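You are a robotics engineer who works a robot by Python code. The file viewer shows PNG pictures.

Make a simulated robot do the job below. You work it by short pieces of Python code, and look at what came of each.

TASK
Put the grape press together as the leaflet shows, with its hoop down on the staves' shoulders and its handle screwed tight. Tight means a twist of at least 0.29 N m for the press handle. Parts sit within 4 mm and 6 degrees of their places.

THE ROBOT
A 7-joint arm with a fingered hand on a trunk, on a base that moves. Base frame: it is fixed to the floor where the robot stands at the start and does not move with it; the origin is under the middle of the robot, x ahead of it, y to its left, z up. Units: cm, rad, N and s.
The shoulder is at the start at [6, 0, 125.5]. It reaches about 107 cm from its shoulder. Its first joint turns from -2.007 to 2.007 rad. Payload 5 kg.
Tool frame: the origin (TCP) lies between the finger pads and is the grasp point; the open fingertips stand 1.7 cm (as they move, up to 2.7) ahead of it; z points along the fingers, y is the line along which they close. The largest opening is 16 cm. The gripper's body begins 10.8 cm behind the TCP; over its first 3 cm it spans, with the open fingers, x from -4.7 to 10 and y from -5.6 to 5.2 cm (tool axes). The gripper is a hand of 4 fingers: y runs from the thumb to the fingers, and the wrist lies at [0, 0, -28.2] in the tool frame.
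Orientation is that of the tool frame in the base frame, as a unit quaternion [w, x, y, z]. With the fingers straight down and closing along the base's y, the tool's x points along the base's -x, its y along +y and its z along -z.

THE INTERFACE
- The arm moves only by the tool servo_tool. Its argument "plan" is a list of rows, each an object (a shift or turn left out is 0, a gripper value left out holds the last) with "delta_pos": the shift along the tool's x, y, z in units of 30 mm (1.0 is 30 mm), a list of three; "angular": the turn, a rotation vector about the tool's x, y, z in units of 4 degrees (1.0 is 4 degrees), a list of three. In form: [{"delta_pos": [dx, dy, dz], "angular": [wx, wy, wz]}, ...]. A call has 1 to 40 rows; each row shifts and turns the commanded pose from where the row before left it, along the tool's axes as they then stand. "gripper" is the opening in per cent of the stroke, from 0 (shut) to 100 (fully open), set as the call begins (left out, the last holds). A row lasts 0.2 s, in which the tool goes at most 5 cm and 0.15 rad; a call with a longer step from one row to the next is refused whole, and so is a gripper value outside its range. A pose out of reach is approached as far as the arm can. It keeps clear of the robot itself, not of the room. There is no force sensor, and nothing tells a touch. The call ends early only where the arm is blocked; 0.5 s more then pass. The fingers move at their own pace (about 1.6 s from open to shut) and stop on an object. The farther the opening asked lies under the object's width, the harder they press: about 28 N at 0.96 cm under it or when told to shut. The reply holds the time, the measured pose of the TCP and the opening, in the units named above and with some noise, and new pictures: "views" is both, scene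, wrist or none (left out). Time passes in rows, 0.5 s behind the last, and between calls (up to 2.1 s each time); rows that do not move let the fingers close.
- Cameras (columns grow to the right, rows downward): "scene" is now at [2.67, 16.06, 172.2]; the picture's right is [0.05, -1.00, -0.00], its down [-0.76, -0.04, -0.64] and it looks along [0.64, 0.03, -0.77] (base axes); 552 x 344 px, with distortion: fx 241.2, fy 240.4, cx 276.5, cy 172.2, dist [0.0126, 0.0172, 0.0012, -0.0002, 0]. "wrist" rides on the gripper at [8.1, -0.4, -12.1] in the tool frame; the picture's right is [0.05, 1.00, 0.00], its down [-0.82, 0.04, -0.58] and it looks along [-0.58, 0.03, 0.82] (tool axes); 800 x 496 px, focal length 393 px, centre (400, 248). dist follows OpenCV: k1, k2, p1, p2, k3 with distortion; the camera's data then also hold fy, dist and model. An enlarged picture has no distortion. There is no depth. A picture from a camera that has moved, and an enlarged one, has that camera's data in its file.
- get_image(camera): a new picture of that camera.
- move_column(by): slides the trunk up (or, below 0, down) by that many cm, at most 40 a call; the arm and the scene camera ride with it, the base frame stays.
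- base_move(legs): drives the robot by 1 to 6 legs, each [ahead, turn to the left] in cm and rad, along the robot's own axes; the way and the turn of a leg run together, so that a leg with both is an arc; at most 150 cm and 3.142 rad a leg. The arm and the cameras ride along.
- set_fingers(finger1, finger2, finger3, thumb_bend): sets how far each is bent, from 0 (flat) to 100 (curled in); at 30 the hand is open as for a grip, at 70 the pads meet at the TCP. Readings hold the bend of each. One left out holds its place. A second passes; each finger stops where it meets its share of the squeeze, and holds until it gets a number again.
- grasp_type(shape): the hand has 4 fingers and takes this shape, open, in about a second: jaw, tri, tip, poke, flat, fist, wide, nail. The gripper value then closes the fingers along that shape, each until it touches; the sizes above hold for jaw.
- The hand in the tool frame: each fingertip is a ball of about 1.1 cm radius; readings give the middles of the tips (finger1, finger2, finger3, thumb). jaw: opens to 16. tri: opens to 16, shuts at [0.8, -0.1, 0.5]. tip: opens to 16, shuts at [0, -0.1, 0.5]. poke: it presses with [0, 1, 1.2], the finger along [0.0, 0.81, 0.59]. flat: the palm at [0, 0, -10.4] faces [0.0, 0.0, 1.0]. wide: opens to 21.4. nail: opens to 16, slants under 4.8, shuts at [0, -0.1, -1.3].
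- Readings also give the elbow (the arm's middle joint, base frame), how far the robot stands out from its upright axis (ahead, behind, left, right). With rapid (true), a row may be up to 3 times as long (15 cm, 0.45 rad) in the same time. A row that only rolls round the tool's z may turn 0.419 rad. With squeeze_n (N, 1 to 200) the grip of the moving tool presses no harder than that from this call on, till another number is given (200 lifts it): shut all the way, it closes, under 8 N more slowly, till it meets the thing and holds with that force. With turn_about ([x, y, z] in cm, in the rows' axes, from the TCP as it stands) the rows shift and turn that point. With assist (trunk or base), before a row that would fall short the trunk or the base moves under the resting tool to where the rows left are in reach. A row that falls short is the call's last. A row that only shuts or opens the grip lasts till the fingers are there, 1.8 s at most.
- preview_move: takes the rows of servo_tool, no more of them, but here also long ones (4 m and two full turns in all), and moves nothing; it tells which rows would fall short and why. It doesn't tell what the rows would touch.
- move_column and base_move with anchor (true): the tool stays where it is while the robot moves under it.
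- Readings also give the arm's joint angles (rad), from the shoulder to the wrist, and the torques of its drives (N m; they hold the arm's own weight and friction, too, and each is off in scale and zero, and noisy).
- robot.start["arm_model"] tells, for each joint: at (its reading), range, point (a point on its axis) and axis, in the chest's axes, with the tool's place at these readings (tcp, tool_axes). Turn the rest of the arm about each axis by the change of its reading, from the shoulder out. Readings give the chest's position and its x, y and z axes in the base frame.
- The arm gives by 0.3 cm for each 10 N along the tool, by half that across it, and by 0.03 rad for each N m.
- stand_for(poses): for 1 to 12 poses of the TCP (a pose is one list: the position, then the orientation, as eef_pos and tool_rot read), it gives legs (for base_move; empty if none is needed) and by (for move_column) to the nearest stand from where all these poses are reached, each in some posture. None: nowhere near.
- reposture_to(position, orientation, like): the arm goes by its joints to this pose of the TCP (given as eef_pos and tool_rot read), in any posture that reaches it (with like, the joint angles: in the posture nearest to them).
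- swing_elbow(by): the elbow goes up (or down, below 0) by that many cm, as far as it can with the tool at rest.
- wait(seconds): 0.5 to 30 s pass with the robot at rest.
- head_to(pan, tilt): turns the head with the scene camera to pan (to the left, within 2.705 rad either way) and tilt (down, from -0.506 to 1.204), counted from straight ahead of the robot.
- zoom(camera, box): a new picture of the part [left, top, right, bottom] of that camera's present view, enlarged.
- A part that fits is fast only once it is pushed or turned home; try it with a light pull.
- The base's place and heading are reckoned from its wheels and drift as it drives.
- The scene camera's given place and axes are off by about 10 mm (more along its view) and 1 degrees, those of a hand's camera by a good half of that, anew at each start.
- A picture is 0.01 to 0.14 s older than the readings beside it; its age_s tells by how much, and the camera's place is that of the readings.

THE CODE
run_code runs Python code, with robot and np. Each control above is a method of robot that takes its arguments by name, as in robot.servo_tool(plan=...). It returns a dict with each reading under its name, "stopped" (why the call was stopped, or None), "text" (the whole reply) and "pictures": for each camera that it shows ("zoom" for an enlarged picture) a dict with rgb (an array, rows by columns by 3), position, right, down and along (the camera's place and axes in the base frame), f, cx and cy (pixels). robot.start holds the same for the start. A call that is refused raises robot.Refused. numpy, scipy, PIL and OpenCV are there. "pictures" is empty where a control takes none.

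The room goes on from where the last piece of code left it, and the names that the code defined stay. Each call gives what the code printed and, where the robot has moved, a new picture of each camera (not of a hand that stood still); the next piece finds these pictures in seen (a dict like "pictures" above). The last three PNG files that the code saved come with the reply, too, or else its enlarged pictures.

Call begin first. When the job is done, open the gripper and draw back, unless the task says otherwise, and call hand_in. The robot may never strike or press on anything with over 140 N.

Request:
begin()

```text
The code runs in /workdir/runs/start0.
t: 0.0
eef_pos: [38.75, -33.8, 95.57]
tool_rot: [0.0, 0.0, 1.0, 0.001]
width: 15.98
shape: jaw
bend: [30.0, 30.0, 30.0, 30.0]
fingertips: [[3.0, 8.99, 0.63], [0.04, 8.97, 0.66], [-2.97, 8.98, 0.68], [0.02, -9.19, 0.27]]
joint angles: [0.977, 0.579, 0.208, 2.053, -0.382, 0.616, -2.339]
joint torques: [0.78, -21.49, 2.02, -7.79, -0.03, 0.15, 0.17]
elbow: [20.13, -19.66, 155.73]
trunk travel left (down, up): [-86.4, 12.6]
robot x, y, heading: [0.17, 0.27, -0.004]
stands out: [45.5, 30.2, 34.5, 44.6]
chest position: [0.04, 0.04, 125.47]
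chest axes: [[1.0, 0.0, 0.0], [0.0, 1.0, 0.0001], [0.0, -0.0001, 1.0]]
head pan, tilt: [0.047, 0.873]
at 0 s; pictures: scene, wrist
```

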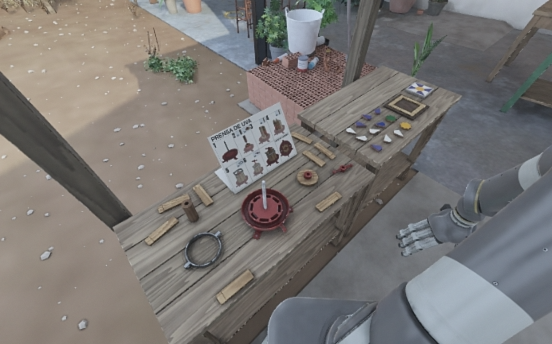

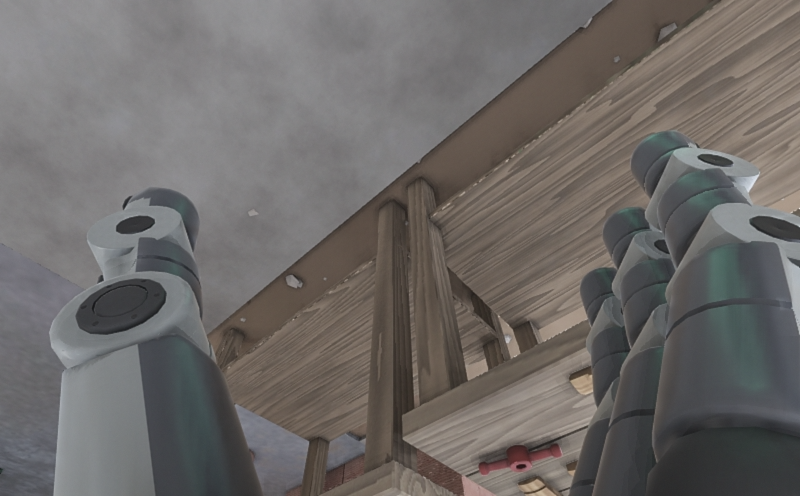

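```python
import numpy as np
from PIL import Image
print(robot.start.keys())
print(robot.start['arm_model'])
print({k:(v if k!='rgb' else v.shape) for k,v in robot.start['pictures']['scene'].items()})
print({k:(v if k!='rgb' else v.shape) for k,v in robot.start['pictures']['wrist'].items()})
r=robot.zoom(camera='scene',box=[200,100,310,200])
print(r['text'])
r=robot.zoom(camera='scene',box=[230,120,370,250])
r=robot.zoom(camera='scene',box=[130,170,290,310])
```

```text
dict_keys(['stopped', 'text', 't', 'eef_pos', 'tool_rot', 'width', 'shape', 'bend', 'fingertips', 'joint angles', 'joint torques', 'elbow', 'trunk travel left (down, up)', 'robot x, y, heading', 'stands out', 'chest position', 'chest axes', 'head pan, tilt', 'pictures', 'arm_model'])
{'at': [0.97791, 0.57962, 0.207, 2.05198, -0.38188, 0.61558, -2.33857], 'range': [[-1.95477, 1.95477], [-0.31416, 2.70526], [-2.56563, 2.56563], [0.03491, 2.56563], [-2.86234, 2.86234], [-2.86234, 2.86234], [-3.00197, 3.00197]], 'point': [[6.0, 0.01, -9.99], [6.0, 0.01, 0.01], [9.55, -5.26, 9.72], [20.31, -19.79, 30.26], [27.76, -26.07, 21.36], [38.85, -33.82, -1.69], [38.85, -33.82, -8.69]], 'axis': [[0.0, -0.0001, -1.0], [0.8294, 0.5587, 0.0], [0.3059, -0.4542, 0.8367], [0.7156, 0.6894, 0.1125], [0.4151, -0.2901, -0.8623], [0.6014, 0.623, -0.5002], [0.0001, -0.0001, -1.0]], 'slides': [False, False, False, False, False, False, False], 'tcp': [38.85, -33.83, -29.86], 'tool_axes': [[-1.0, -0.0001, -0.0001], [-0.0001, 1.0, -0.0001], [0.0001, -0.0001, -1.0]]}
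{'position': array([  2.67,  16.06, 172.2 ]), 'right': array([ 4.790e-02, -9.989e-01, -1.000e-04]), 'down': array([-0.7647, -0.0366, -0.6433]), 'along': array([ 0.6426,  0.0308, -0.7656]), 'f': 241.2, 'cx': 276.5, 'cy': 172.2, 'fy': 240.4, 'dist': array([ 0.0126,  0.0172,  0.0012, -0.0002,  0.    ]), 'model': 'radial', 'age_s': 0.021, 'rgb': (344, 552, 3)}
{'position': array([ 30.8 , -34.31, 107.62]), 'right': array([-5.170e-02,  9.987e-01, -3.000e-04]), 'down': array([0.8158, 0.0424, 0.5768]), 'along': array([ 0.576 ,  0.0296, -0.8169]), 'f': 393.0, 'cx': 400.0, 'cy': 248.0, 'age_s': 0.04, 'rgb': (496, 800, 3)}
3.46 times; it has an f, cx and cy of its own
at 0 s; pictures: 002_zoom.png, 003_zoom.png, 004_zoom.png
```

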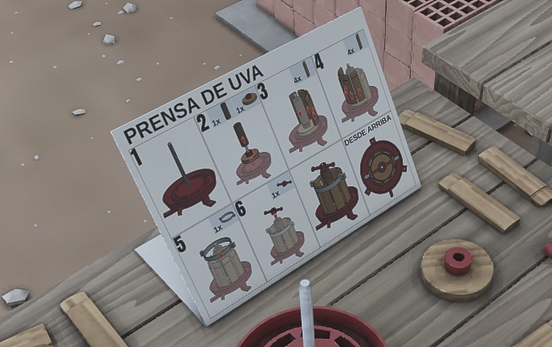

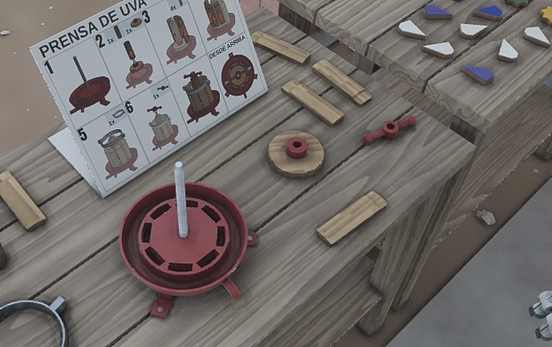

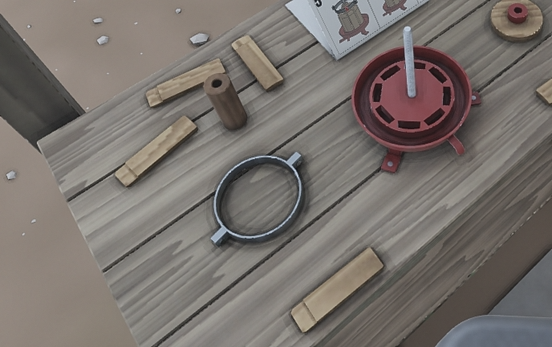

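```python
def save(p,name,scale=1):
    im=Image.fromarray(p['rgb'] if isinstance(p,dict) else p)
    if scale!=1: im=im.resize((int(im.width*scale),int(im.height*scale)),Image.LANCZOS)
    im.save(name)
r=robot.zoom(camera='scene',box=[205,110,275,165]); save(r['pictures']['zoom'],'a.png',2)
print(r['text'])
r=robot.zoom(camera='scene',box=[245,100,305,160]); save(r['pictures']['zoom'],'b.png',2)
r=robot.zoom(camera='scene',box=[220,140,300,195]); save(r['pictures']['zoom'],'c.png',2)
```

```text
6.29 times; it has an f, cx and cy of its own
at 0 s; pictures: a.png, b.png, c.png
```

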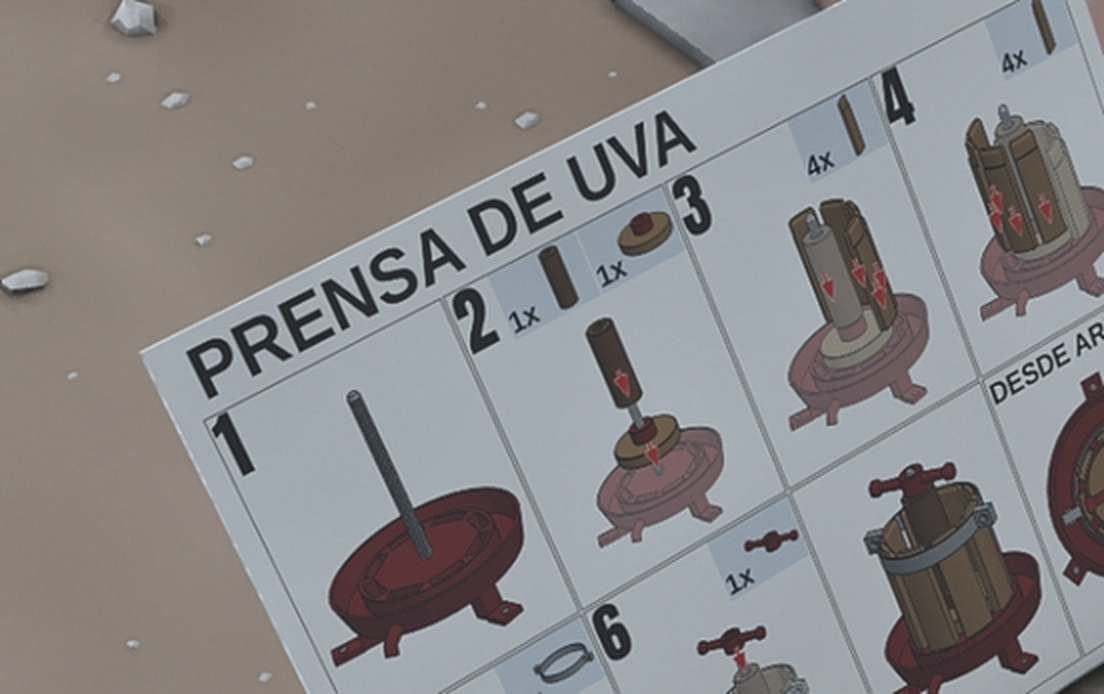

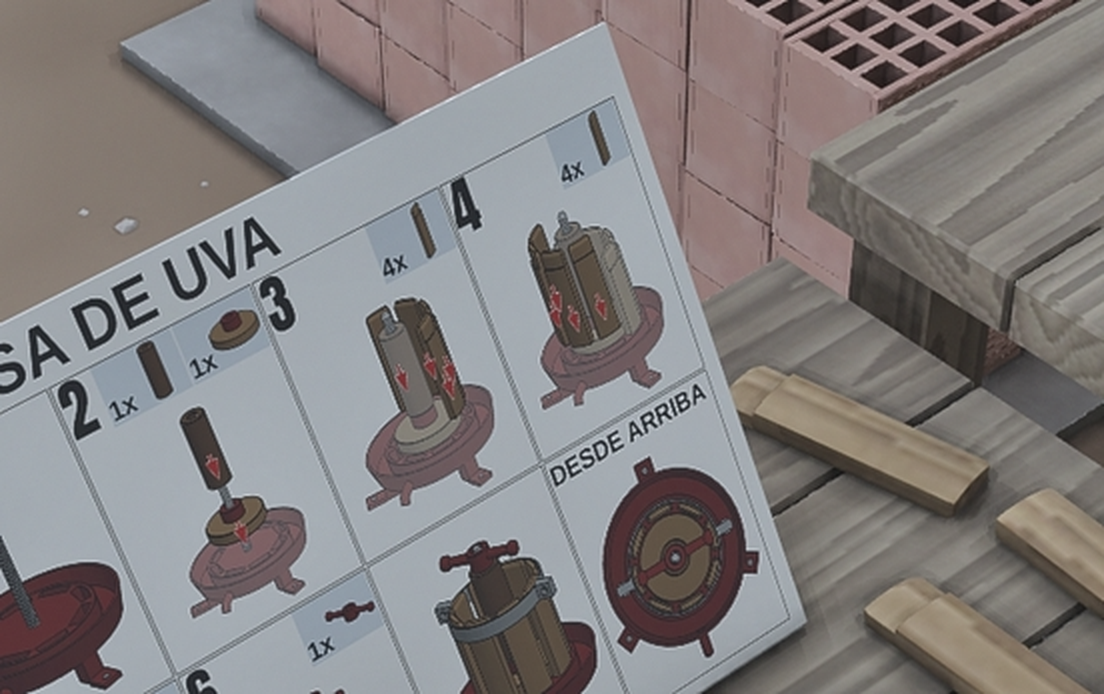

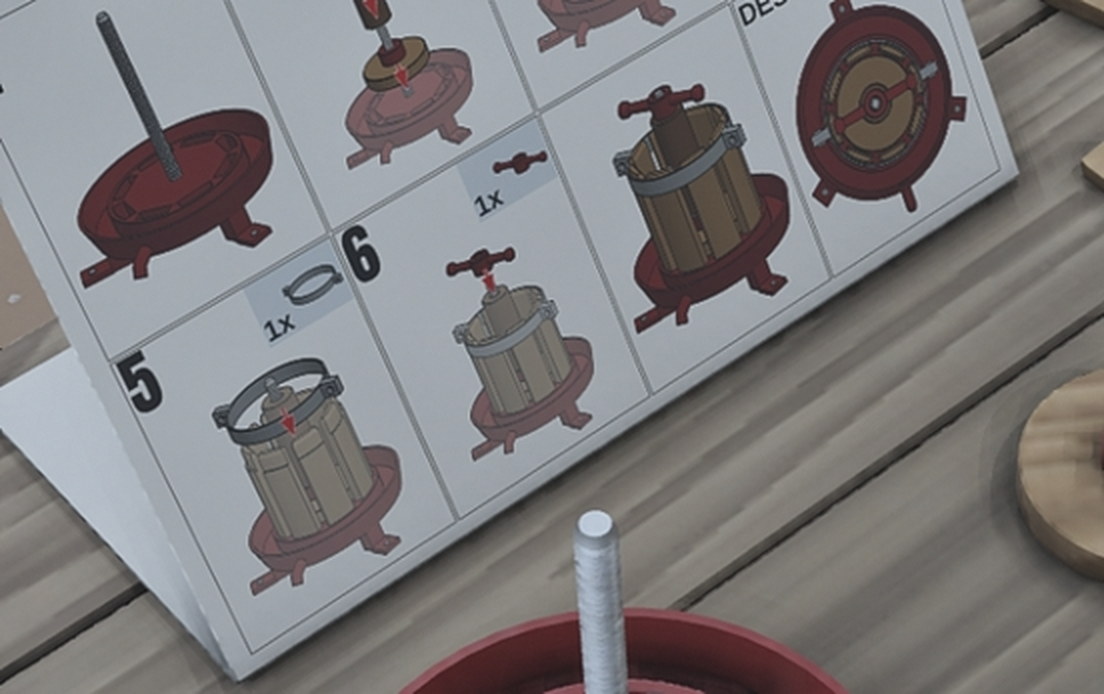

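```python
import cv2
from scipy.spatial.transform import Rotation as Rot
np.set_printoptions(precision=3,suppress=True,linewidth=160)
def camR(p): return np.array([p['right'],p['down'],p['along']]).T  # cam->base
def Kof(p): return np.array([[p['f'],0,p['cx']],[0,p.get('fy',p['f']),p['cy']],[0,0,1.]])
def ray(p,uv):
    d=p.get('dist',None)
    if d is None: x=np.array([(uv[0]-p['cx'])/p['f'],(uv[1]-p['cy'])/p.get('fy',p['f'])])
    else: x=cv2.undistortPoints(np.array([[uv]],float),Kof(p),np.array(d,float))[0,0]
    v=camR(p)@np.array([x[0],x[1],1.]); return np.array(p['position'],float),v/np.linalg.norm(v)
def onz(p,uv,z):
    o,v=ray(p,uv); return o+v*(z-o[2])/v[2]
def proj(p,X):
    X=np.atleast_2d(np.array(X,float)); c=(X-p['position'])@camR(p)
    d=p.get('dist',None)
    if d is None: return np.c_[p['cx']+p['f']*c[:,0]/c[:,2],p['cy']+p.get('fy',p['f'])*c[:,1]/c[:,2]]
    return cv2.projectPoints(c,np.zeros(3),np.zeros(3),Kof(p),np.array(d,float))[0][:,0]
def tri(obs):
    A=np.zeros((3,3));b=np.zeros(3);rs=[]
    for p,uv in obs:
        o,v=ray(p,uv);M=np.eye(3)-np.outer(v,v);A+=M;b+=M@o;rs.append((o,M))
    X=np.linalg.solve(A,b); return X,[float(np.linalg.norm(M@(X-o))) for o,M in rs]
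S0=robot.start['pictures']['scene'];W0=robot.start['pictures']['wrist']
print(tri([(S0,(342.5,167)),(W0,(518,458))]))
print(tri([(S0,(374,176)),(W0,(403,436))]))
for z in (75,80):
  for n,uv in dict(c1=(113,228),c2=(374,176),c3=(205,335),c4=(282,121),base=(265,207),hoop=(203,250),tube=(193,217),plate=(307,178),handle=(342,168),s1=(235,287),s2=(329,201),s3=(160,231),s4=(174,203),s5=(203,194),s6=(313,158),s7=(324,150),s8=(301,137),leafL=(235,193),leafR=(297,154)).items():
    print(z,n,onz(S0,uv,z))
```

```text
(array([ 86.705, -14.269,  78.72 ]), [0.3863157603304296, 0.386315760330447])
(array([ 83.101, -30.488,  77.407]), [1.0533767966195324, 1.053376796619525])
75 c1 [49.043 89.725 75.   ]
75 c2 [ 84.124 -30.635  75.   ]
75 c3 [12.267 40.336 75.   ]
75 c4 [127.397  18.505  75.   ]
75 base [62.635 24.335 75.   ]
75 hoop [40.815 48.249 75.   ]
75 tube [55.842 56.563 75.   ]
75 plate [81.094  4.068 75.   ]
75 handle [ 88.875 -14.813  75.   ]
75 s1 [27.31  32.788 75.   ]
75 s2 [67.453 -5.95  75.   ]
75 s3 [48.427 68.945 75.   ]
75 s4 [62.866 67.562 75.   ]
75 s5 [68.621 55.156 75.   ]
75 s6 [95.519  0.272 75.   ]
75 s7 [102.137  -6.303  75.   ]
75 s8 [112.62    6.605  75.   ]
75 leafL [69.937 39.658 75.   ]
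75 leafR [98.2  9.1 75. ]
80 c1 [46.657 85.936 80.   ]
80 c2 [ 79.934 -28.233  80.   ]
80 c3 [11.773 39.088 80.   ]
80 c4 [120.981  18.379  80.   ]
80 base [59.551 23.909 80.   ]
80 hoop [38.853 46.593 80.   ]
80 tube [53.107 54.48  80.   ]
80 plate [77.059  4.685 80.   ]
80 handle [ 84.441 -13.225  80.   ]
80 s1 [26.043 31.928 80.   ]
80 s2 [64.12  -4.817 80.   ]
80 s3 [46.073 66.224 80.   ]
80 s4 [59.769 64.912 80.   ]
80 s5 [65.228 53.145 80.   ]
80 s6 [90.743  1.084 80.   ]
80 s7 [97.02  -5.153 80.   ]
80 s8 [106.964   7.092  80.   ]
80 leafL [66.476 38.444 80.   ]
80 leafR [93.286  9.458 80.   ]
at 0 s; pictures: none, as the robot has not moved
```

```python
from scipy.spatial.transform import Slerp
def q2R(q): return Rot.from_quat([q[1],q[2],q[3],q[0]]).as_matrix()
def R2q(R):
    q=Rot.from_matrix(R).as_quat(); return [float(q[3]),float(q[0]),float(q[1]),float(q[2])]
class St: pass
st=St(); st.last=robot.start
def upd(r):
    if 'eef_pos' in r: st.last=r
    return r
def pose(r=None):
    r=r or st.last; return np.array(r['eef_pos'],float),q2R(r['tool_rot'])
st.p,st.R=pose()
def rows_between(p0,R0,p1,R1,step=3.0,astep=0.12,nmin=1):
    rv=Rot.from_matrix(R0.T@R1).as_rotvec()
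    n=int(max(nmin,np.ceil(np.linalg.norm(p1-p0)/step-1e-9),np.ceil(np.linalg.norm(rv)/astep-1e-9)))
    rows=[]
    for i in range(n):
        Ri=R0@Rot.from_rotvec(rv*i/n).as_matrix()
        rows.append({'delta_pos':[float(x) for x in Ri.T@(p1-p0)/n/3.0],'angular':[float(x) for x in rv/n/np.radians(4)]})
    return rows
def brief(r):
    p,R=pose(r)
    print('t',r['t'],'pos',p,'err',p-st.p,'aerr(deg)',np.degrees(Rot.from_matrix(R@st.R.T).as_rotvec()),'w',r['width'],'stop',r['stopped'])
def go(p=None,R=None,step=3.0,astep=0.12,views=None,quiet=False,nmin=1,**kw):
    p=st.p.copy() if p is None else np.array(p,float); R=st.R.copy() if R is None else np.array(R,float)
    rows=rows_between(st.p,st.R,p,R,step,astep,nmin)
    while rows:
        chunk,rows=rows[:40],rows[40:]
        a=dict(kw)
        if views and not rows: a['views']=views
        r=upd(robot.servo_tool(plan=chunk,**a))
        if r['stopped']:
            print('STOPPED',r['stopped']); print(r['text']); st.p,st.R=pose(r); return r
    st.p,st.R=p,R
    if not quiet: brief(r)
    return r
def prev(p,R,p0=None,R0=None):
    rows=rows_between(st.p,st.R,np.array(p,float),R,20,0.5)
    r=robot.preview_move(plan=rows); print(r['text']); return r
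def Rz(a): return Rot.from_euler('z',a,degrees=True).as_matrix()
def Ry(a): return Rot.from_euler('y',a,degrees=True).as_matrix()
def Rx(a): return Rot.from_euler('x',a,degrees=True).as_matrix()
RD=np.diag([-1.,1,-1])
def Rdown(yaw,pitch=0,roll=0):
    # yaw: heading in which the camera looks; pitch>0: fingers lean forward (away from camera side)
    return Rz(yaw)@Ry(-pitch)@Rx(roll)@RD
r=go([38.75,-33.8,115],RD)
print(r['text'])
prev([45,5,115],Rdown(45))
r=robot.head_to(pan=0.0,tilt=1.2); print(r['text'])
```

```text
t 1.9 pos [ 38.74 -33.78 115.07] err [-0.01  0.02  0.07] aerr(deg) [ 0.115 -0.115  0.   ] w 15.98 stop None
t: 1.9
eef_pos: [38.74, -33.78, 115.07]
tool_rot: [0.001, 0.0, 1.0, 0.001]
width: 15.98
shape: jaw
bend: [30.0, 30.0, 30.0, 30.0]
fingertips: [[3.01, 9.03, 0.59], [0.01, 9.0, 0.59], [-3.01, 9.1, 0.66], [0.02, -9.19, 0.27]]
joint angles: [1.051, 0.229, 0.283, 1.951, -0.386, 1.136, -2.613]
joint torques: [1.0, -16.77, 1.09, -11.88, -0.03, 0.29, 0.21]
elbow: [13.04, -10.29, 162.09]
joints allow a turn about the tool's z of: [5.76, -0.349]
trunk travel left (down, up): [-86.4, 12.6]
robot x, y, heading: [0.17, 0.27, -0.004]
stands out: [45.4, 30.2, 34.5, 44.5]
chest position: [0.06, 0.03, 125.47]
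chest axes: [[1.0, 0.0, -0.0002], [0.0, 1.0, 0.0002], [0.0002, -0.0002, 1.0]]
head pan, tilt: [0.047, 0.873]
every row is in reach
fingertips at the last pose, as now bent (base frame): [[36.6, 9.2, 114.3], [38.7, 11.4, 114.3], [40.9, 13.5, 114.3], [51.6, -1.5, 114.6]]
t: 3.1
eef_pos: [38.72, -33.78, 115.02]
tool_rot: [0.0, 0.0, 1.0, 0.001]
width: 15.98
shape: jaw
bend: [30.0, 30.0, 30.0, 30.0]
fingertips: [[3.01, 9.03, 0.59], [0.01, 9.0, 0.59], [-3.01, 9.1, 0.66], [0.02, -9.19, 0.27]]
joint angles: [1.051, 0.232, 0.283, 1.95, -0.387, 1.138, -2.611]
joint torques: [1.23, -17.33, 1.54, -11.48, 0.02, 0.15, 0.16]
elbow: [13.32, -10.5, 162.01]
trunk travel left (down, up): [-86.4, 12.6]
robot x, y, heading: [0.17, 0.27, -0.004]
stands out: [45.4, 30.2, 34.5, 44.5]
chest position: [0.04, 0.04, 125.47]
chest axes: [[1.0, 0.0, 0.0], [0.0, 1.0, 0.0001], [0.0, -0.0001, 1.0]]
head pan, tilt: [0.0, 1.199]
at 3 s; pictures: scene, wrist
```

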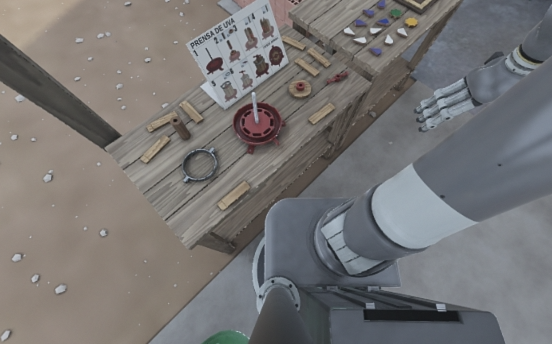

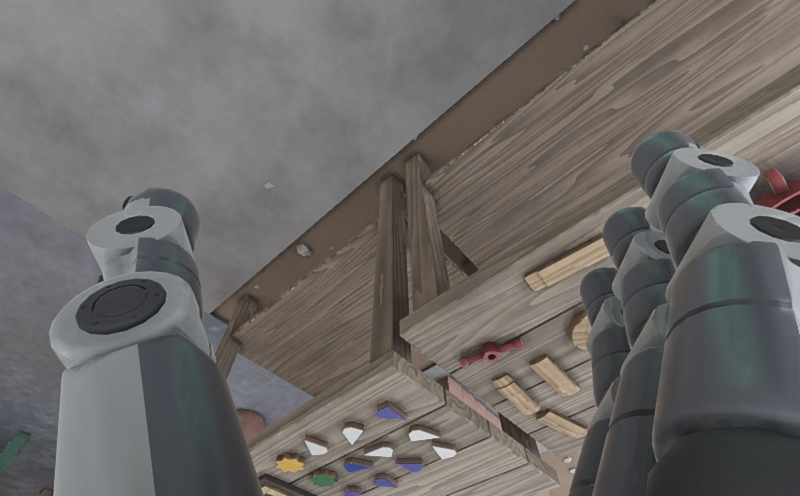

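```python
r=go([46,9,108],Rdown(45),views='both')
print(r['text'])
P={}
P['a']=r['pictures']['wrist']; P['sa']=r['pictures']['scene']
```

```text
t 6.7 pos [ 46.08   9.06 107.88] err [ 0.08  0.06 -0.12] aerr(deg) [-0.124 -0.299  0.284] w 15.98 stop None
t: 6.7
eef_pos: [46.08, 9.06, 107.88]
tool_rot: [0.002, -0.385, 0.923, -0.002]
width: 15.98
shape: jaw
bend: [30.0, 30.0, 30.0, 30.0]
fingertips: [[3.01, 9.03, 0.59], [0.01, 9.0, 0.59], [-3.01, 9.1, 0.66], [0.02, -9.19, 0.27]]
joint angles: [0.424, 0.262, 0.709, 2.199, -0.485, 0.878, -2.136]
joint torques: [1.12, -13.03, 2.37, -9.97, 0.07, 0.07, 0.16]
elbow: [18.91, -3.0, 162.12]
joints allow a turn about the tool's z of: [5.411, -1.222]
trunk travel left (down, up): [-86.4, 12.6]
robot x, y, heading: [0.17, 0.27, -0.004]
stands out: [54.8, 30.2, 34.5, 34.5]
chest position: [0.03, 0.04, 125.49]
chest axes: [[1.0, 0.0, 0.0001], [0.0, 1.0, 0.0001], [-0.0001, -0.0001, 1.0]]
head pan, tilt: [0.0, 1.199]
at 7 s; pictures: scene, wrist
```

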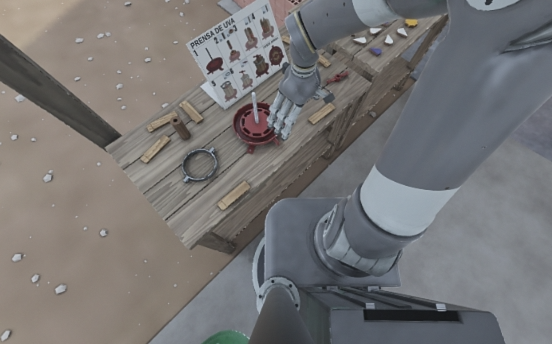

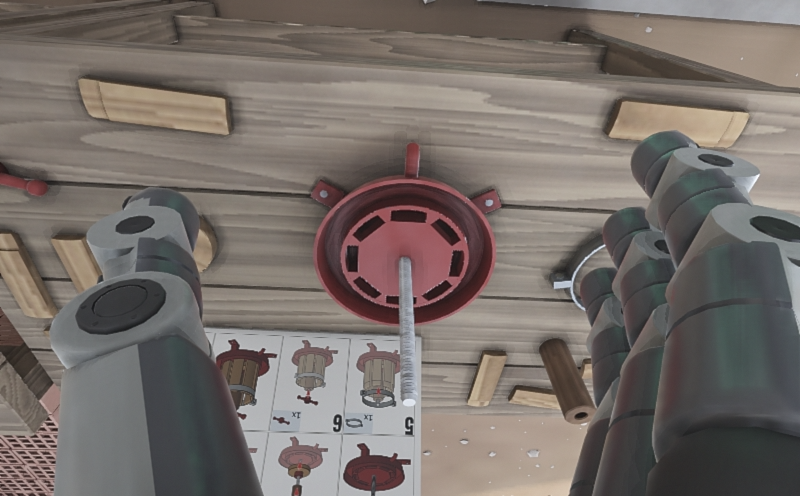

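```python
def zoom(cam,box,name=None,scale=1,rot=False):
    r=robot.zoom(camera=cam,box=[float(b) for b in box]); p=r['pictures']['zoom']
    if name: save(p['rgb'][::-1,::-1].copy() if rot else p['rgb'],name,scale)
    return p
P['a_base']=zoom('wrist',[290,170,520,330],'a.png',1.5)
P['a_st']=zoom('wrist',[70,55,245,160],'b.png',1.5)
P['a_leaf']=zoom('wrist',[200,320,430,496],'c.png',1.5,True)
```

```text
at 7 s; pictures: a.png, b.png, c.png
```

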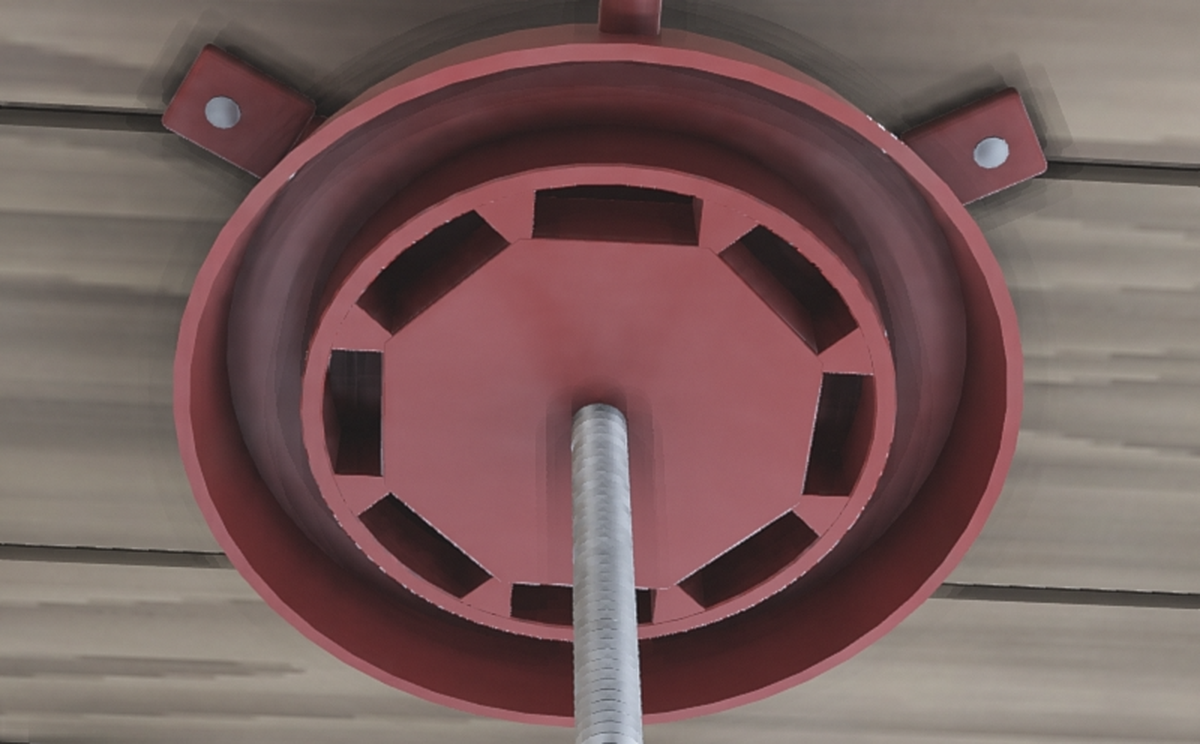

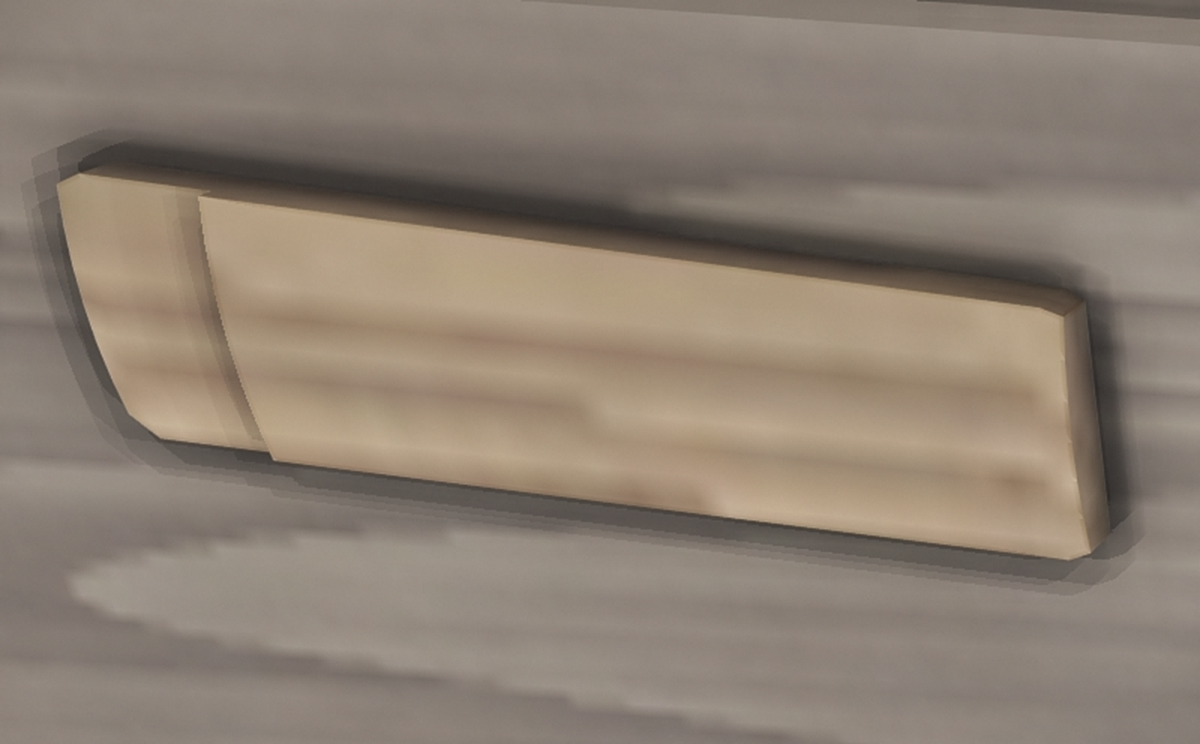

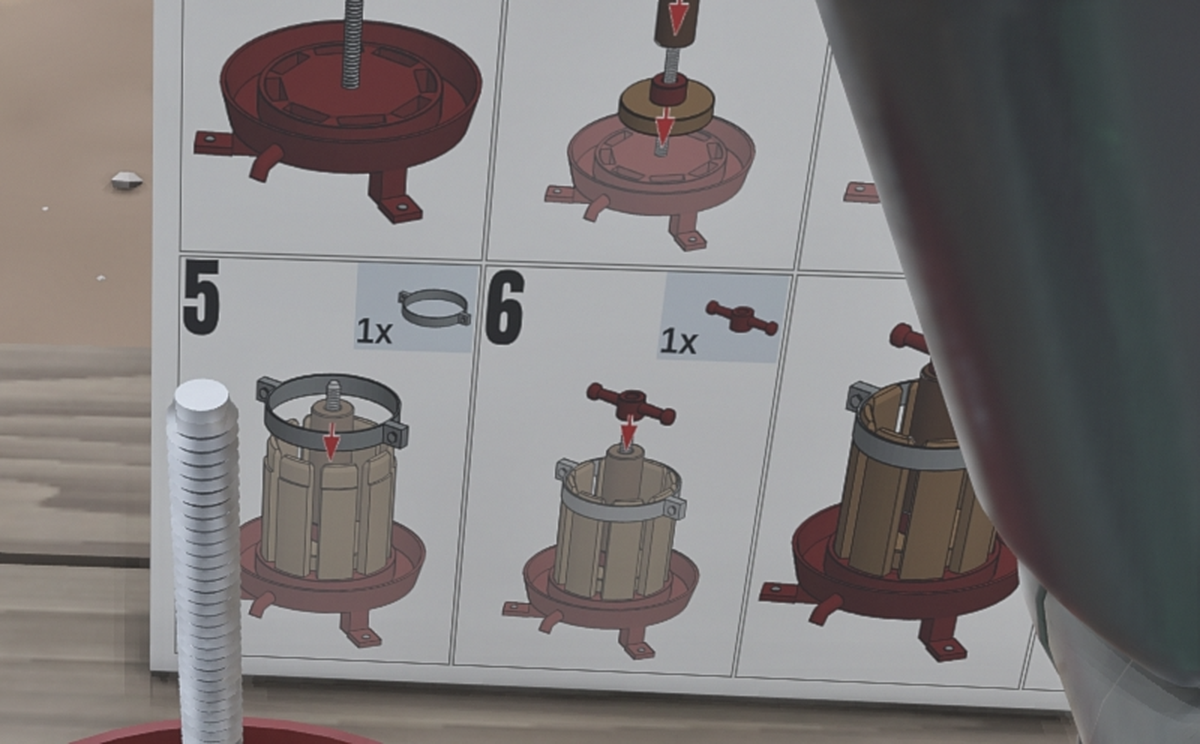

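```python
CAMT=np.array([8.1,-0.4,-12.1]); ALONG=np.array([-0.58,0.03,0.82]); ALONG/=np.linalg.norm(ALONG)
def look_pose(X,R,d):
    return np.array(X)-R@ALONG*d-R@CAMT
def shot(key=None,box=None):
    r=robot.get_image(camera='wrist') if box is None else robot.zoom(camera='wrist',box=[float(b) for b in box])
    p=dict(r['pictures']['wrist' if box is None else 'zoom'])
    return p,r
p,r=shot(); print(r.keys()); print(r['text'])
C0=np.array([60,24,82.])
for yaw,pit,roll,d in [(45,-25,0,38),(10,-10,0,40),(-25,-10,0,40),(-25,-25,15,38),(80,-10,0,40),(110,-10,0,40),(45,10,0,44),(45,-15,20,40),(45,-15,-20,40)]:
    R=Rdown(yaw,pit,roll); p=look_pose(C0,R,d); print(yaw,pit,roll,p); prev(p,R)
```

```text
dict_keys(['stopped', 'text', 'taken', 'pictures'])
taken
45 -25 0 [ 57.305  20.266 104.985]
every row is in reach
fingertips at the last pose, as now bent (base frame): [[49.0, 24.5, 105.6], [50.9, 26.4, 104.3], [52.8, 28.3, 103.0], [63.8, 13.6, 104.5]]
10 -10 0 [ 49.114  21.274 104.833]
every row is in reach
fingertips at the last pose, as now bent (base frame): [[44.6, 29.6, 104.6], [47.6, 30.1, 104.1], [50.5, 30.6, 103.6], [50.8, 12.2, 104.3]]
-25 -10 0 [ 49.52   28.011 104.833]
every row is in reach
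fingertips at the last pose, as now bent (base frame): [[50.7, 37.4, 104.6], [53.3, 36.2, 104.1], [56.0, 34.9, 103.5], [45.7, 19.7, 104.3]]
-25 -25 15 [ 53.192  20.992 104.228]
every row is in reach
fingertips at the last pose, as now bent (base frame): [[55.3, 29.8, 106.9], [57.7, 28.7, 105.7], [60.2, 27.5, 104.4], [48.5, 13.5, 101.6]]
80 -10 0 [ 58.838  12.839 104.833]
every row is in reach
fingertips at the last pose, as now bent (base frame): [[49.6, 11.3, 104.6], [50.1, 14.3, 104.1], [50.6, 17.2, 103.6], [68.0, 11.1, 104.3]]
110 -10 0 [ 64.575  13.753 104.833]
every row is in reach
fingertips at the last pose, as now bent (base frame): [[57.3, 7.8, 104.6], [56.3, 10.5, 104.1], [55.3, 13.3, 103.6], [73.4, 16.8, 104.3]]
45 10 0 [ 45.678   8.386 102.441]
every row is in reach
fingertips at the last pose, as now bent (base frame): [[37.4, 12.7, 101.2], [39.5, 14.8, 101.7], [41.6, 16.9, 102.2], [52.4, 1.9, 102.0]]
45 -15 20 [ 58.742  11.75  104.262]
every row is in reach
fingertips at the last pose, as now bent (base frame): [[51.1, 16.2, 107.3], [53.2, 18.3, 106.6], [55.2, 20.3, 105.8], [64.2, 5.0, 100.8]]
45 -15 -20 [ 48.905  21.786 104.787]
every row is in reach
fingertips at the last pose, as now bent (base frame): [[40.5, 24.9, 101.9], [42.5, 26.9, 101.1], [44.6, 28.9, 100.3], [55.7, 16.0, 107.3]]
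at 7 s; pictures: scene, wrist
```

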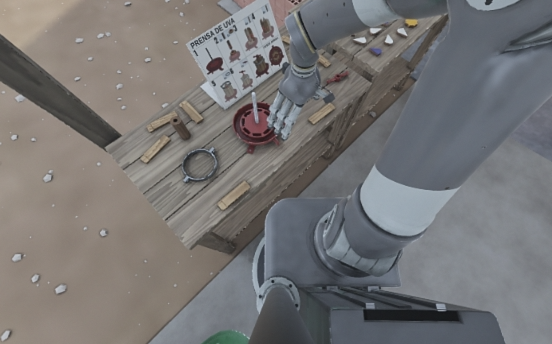

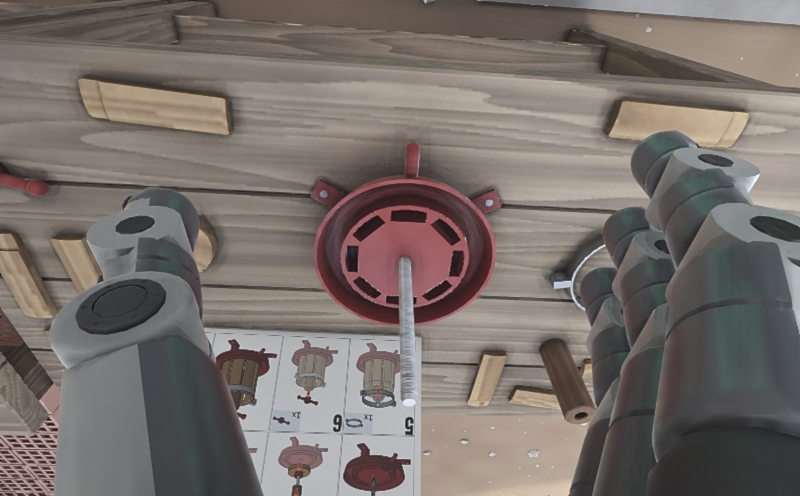

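```python
print('spindle top',tri([(P['a'],(409,402)),(S0,(263.3,181.5))]))
print('spindle foot',tri([(P['a'],(405,260)),(S0,(264.5,207))]))
print('leaf BL',tri([(P['a'],(421,337)),(S0,(235,193.5))]))
for z in (90,95,100): print(onz(S0,(207.5,137),z),onz(S0,(278.5,102),z))
```

```text
spindle top (array([ 57.624,  23.448, 102.082]), [0.6490180061459161, 0.6490180061459144])
spindle foot (array([58.651, 24.059, 82.592]), [0.6173916587099127, 0.6173916587098712])
leaf BL (array([68.099, 38.814, 78.783]), [0.8779410274857521, 0.877941027485743])
[93.37  55.425 90.   ] [125.914  20.782  90.   ]
[87.853 53.031 95.   ] [118.417  20.495  95.   ]
[ 82.336  50.636 100.   ] [110.921  20.208 100.   ]
at 7 s; pictures: none, as the robot has not moved
```

```python
C0=np.array([58.6,24,83.])
CAL=[]
def settle_pose(n=2):
    ps=[];qs=[]
    for i in range(n):
        r=upd(robot.wait(seconds=0.5)); ps.append(r['eef_pos']); qs.append(Rot.from_matrix(q2R(r['tool_rot'])))
    return np.mean(ps,0),Rot.concatenate(qs).mean().as_matrix()
def cal_view():
    tp,tR=settle_pose(2)
    p,_=shot(); 
    uv=proj(p,C0)[0]
    z,_=shot(box=[uv[0]-100,uv[1]-62,uv[0]+100,uv[1]+62])
    CAL.append(dict(tp=tp,tR=tR,full=p,zoom=z))
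cal_view()
for yaw,pit,roll,d in [(45,-25,0,43),(10,-10,0,45),(-25,-10,0,45),(-25,-25,15,45),(45,-15,20,47),(45,-15,-20,47),(80,-10,0,45),(110,-15,0,45),(70,10,0,52),(20,10,0,52),(45,10,0,42)]:
    R=Rdown(yaw,pit,roll); p=look_pose(C0,R,d); 
    r=go(p,R)
    if r['stopped']: break
    cal_view()
ims=[c['full']['rgb'] for c in CAL]
def mosaic(ims,cols,name,scale=1):
    ims=list(ims)
    while len(ims)%cols: ims.append(np.zeros_like(ims[0]))
    M=np.vstack([np.hstack(ims[i:i+cols]) for i in range(0,len(ims),cols)]); save(M,name,scale)
mosaic(ims,3,'a.png',0.7)
mosaic([c['zoom']['rgb'] for c in CAL],3,'b.png',0.7)
```

```text
t 9.2 pos [ 55.31  19.48 110.59] err [-0.07  -0.05  -0.312] aerr(deg) [-0.155  0.155 -0.329] w 15.98 stop None
t 11.8 pos [ 45.73  20.78 110.12] err [ 0.091  0.023 -0.232] aerr(deg) [-0.273 -0.239 -0.188] w 15.98 stop None
t 14.4 pos [ 46.24  28.66 110.11] err [ 0.117 -0.117 -0.242] aerr(deg) [-0.076  0.129 -0.047] w 15.98 stop None
t 16.6 pos [ 50.09  20.21 111.75] err [ 0.234  0.17  -0.138] aerr(deg) [ 0.097 -0.134 -0.03 ] w 15.98 stop None
t 20.1 pos [ 57.34   8.44 111.39] err [ 0.268  0.001 -0.034] aerr(deg) [0.141 0.082 0.145] w 15.98 stop None
t 22.8 pos [ 44.89  21.42 111.9 ] err [ 0.392  0.156 -0.187] aerr(deg) [-0.312 -0.373  0.025] w 15.98 stop None
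t 25.4 pos [ 57.26  10.56 110.25] err [ 0.045 -0.151 -0.102] aerr(deg) [-0.169  0.07   0.388] w 15.98 stop None
t 27.9 pos [ 63.4   13.97 111.29] err [ 0.188 -0.117 -0.12 ] aerr(deg) [-0.096 -0.067  0.219] w 15.98 stop None
t 31.0 pos [ 50.68  -1.59 109.02] err [ 0.18   0.034 -0.048] aerr(deg) [-0.217 -0.097  0.045] w 15.98 stop None
t 34.1 pos [ 36.13  11.92 108.81] err [ 2.366 -1.814 -0.258] aerr(deg) [-0.483  0.257  6.175] w 15.98 stop None
t 37.0 pos [ 47.97   8.7  101.86] err [ 2.73  -0.732 -0.174] aerr(deg) [-0.565  0.206  6.466] w 15.98 stop None
at 38 s; pictures: scene, wrist, a.png, b.png
```

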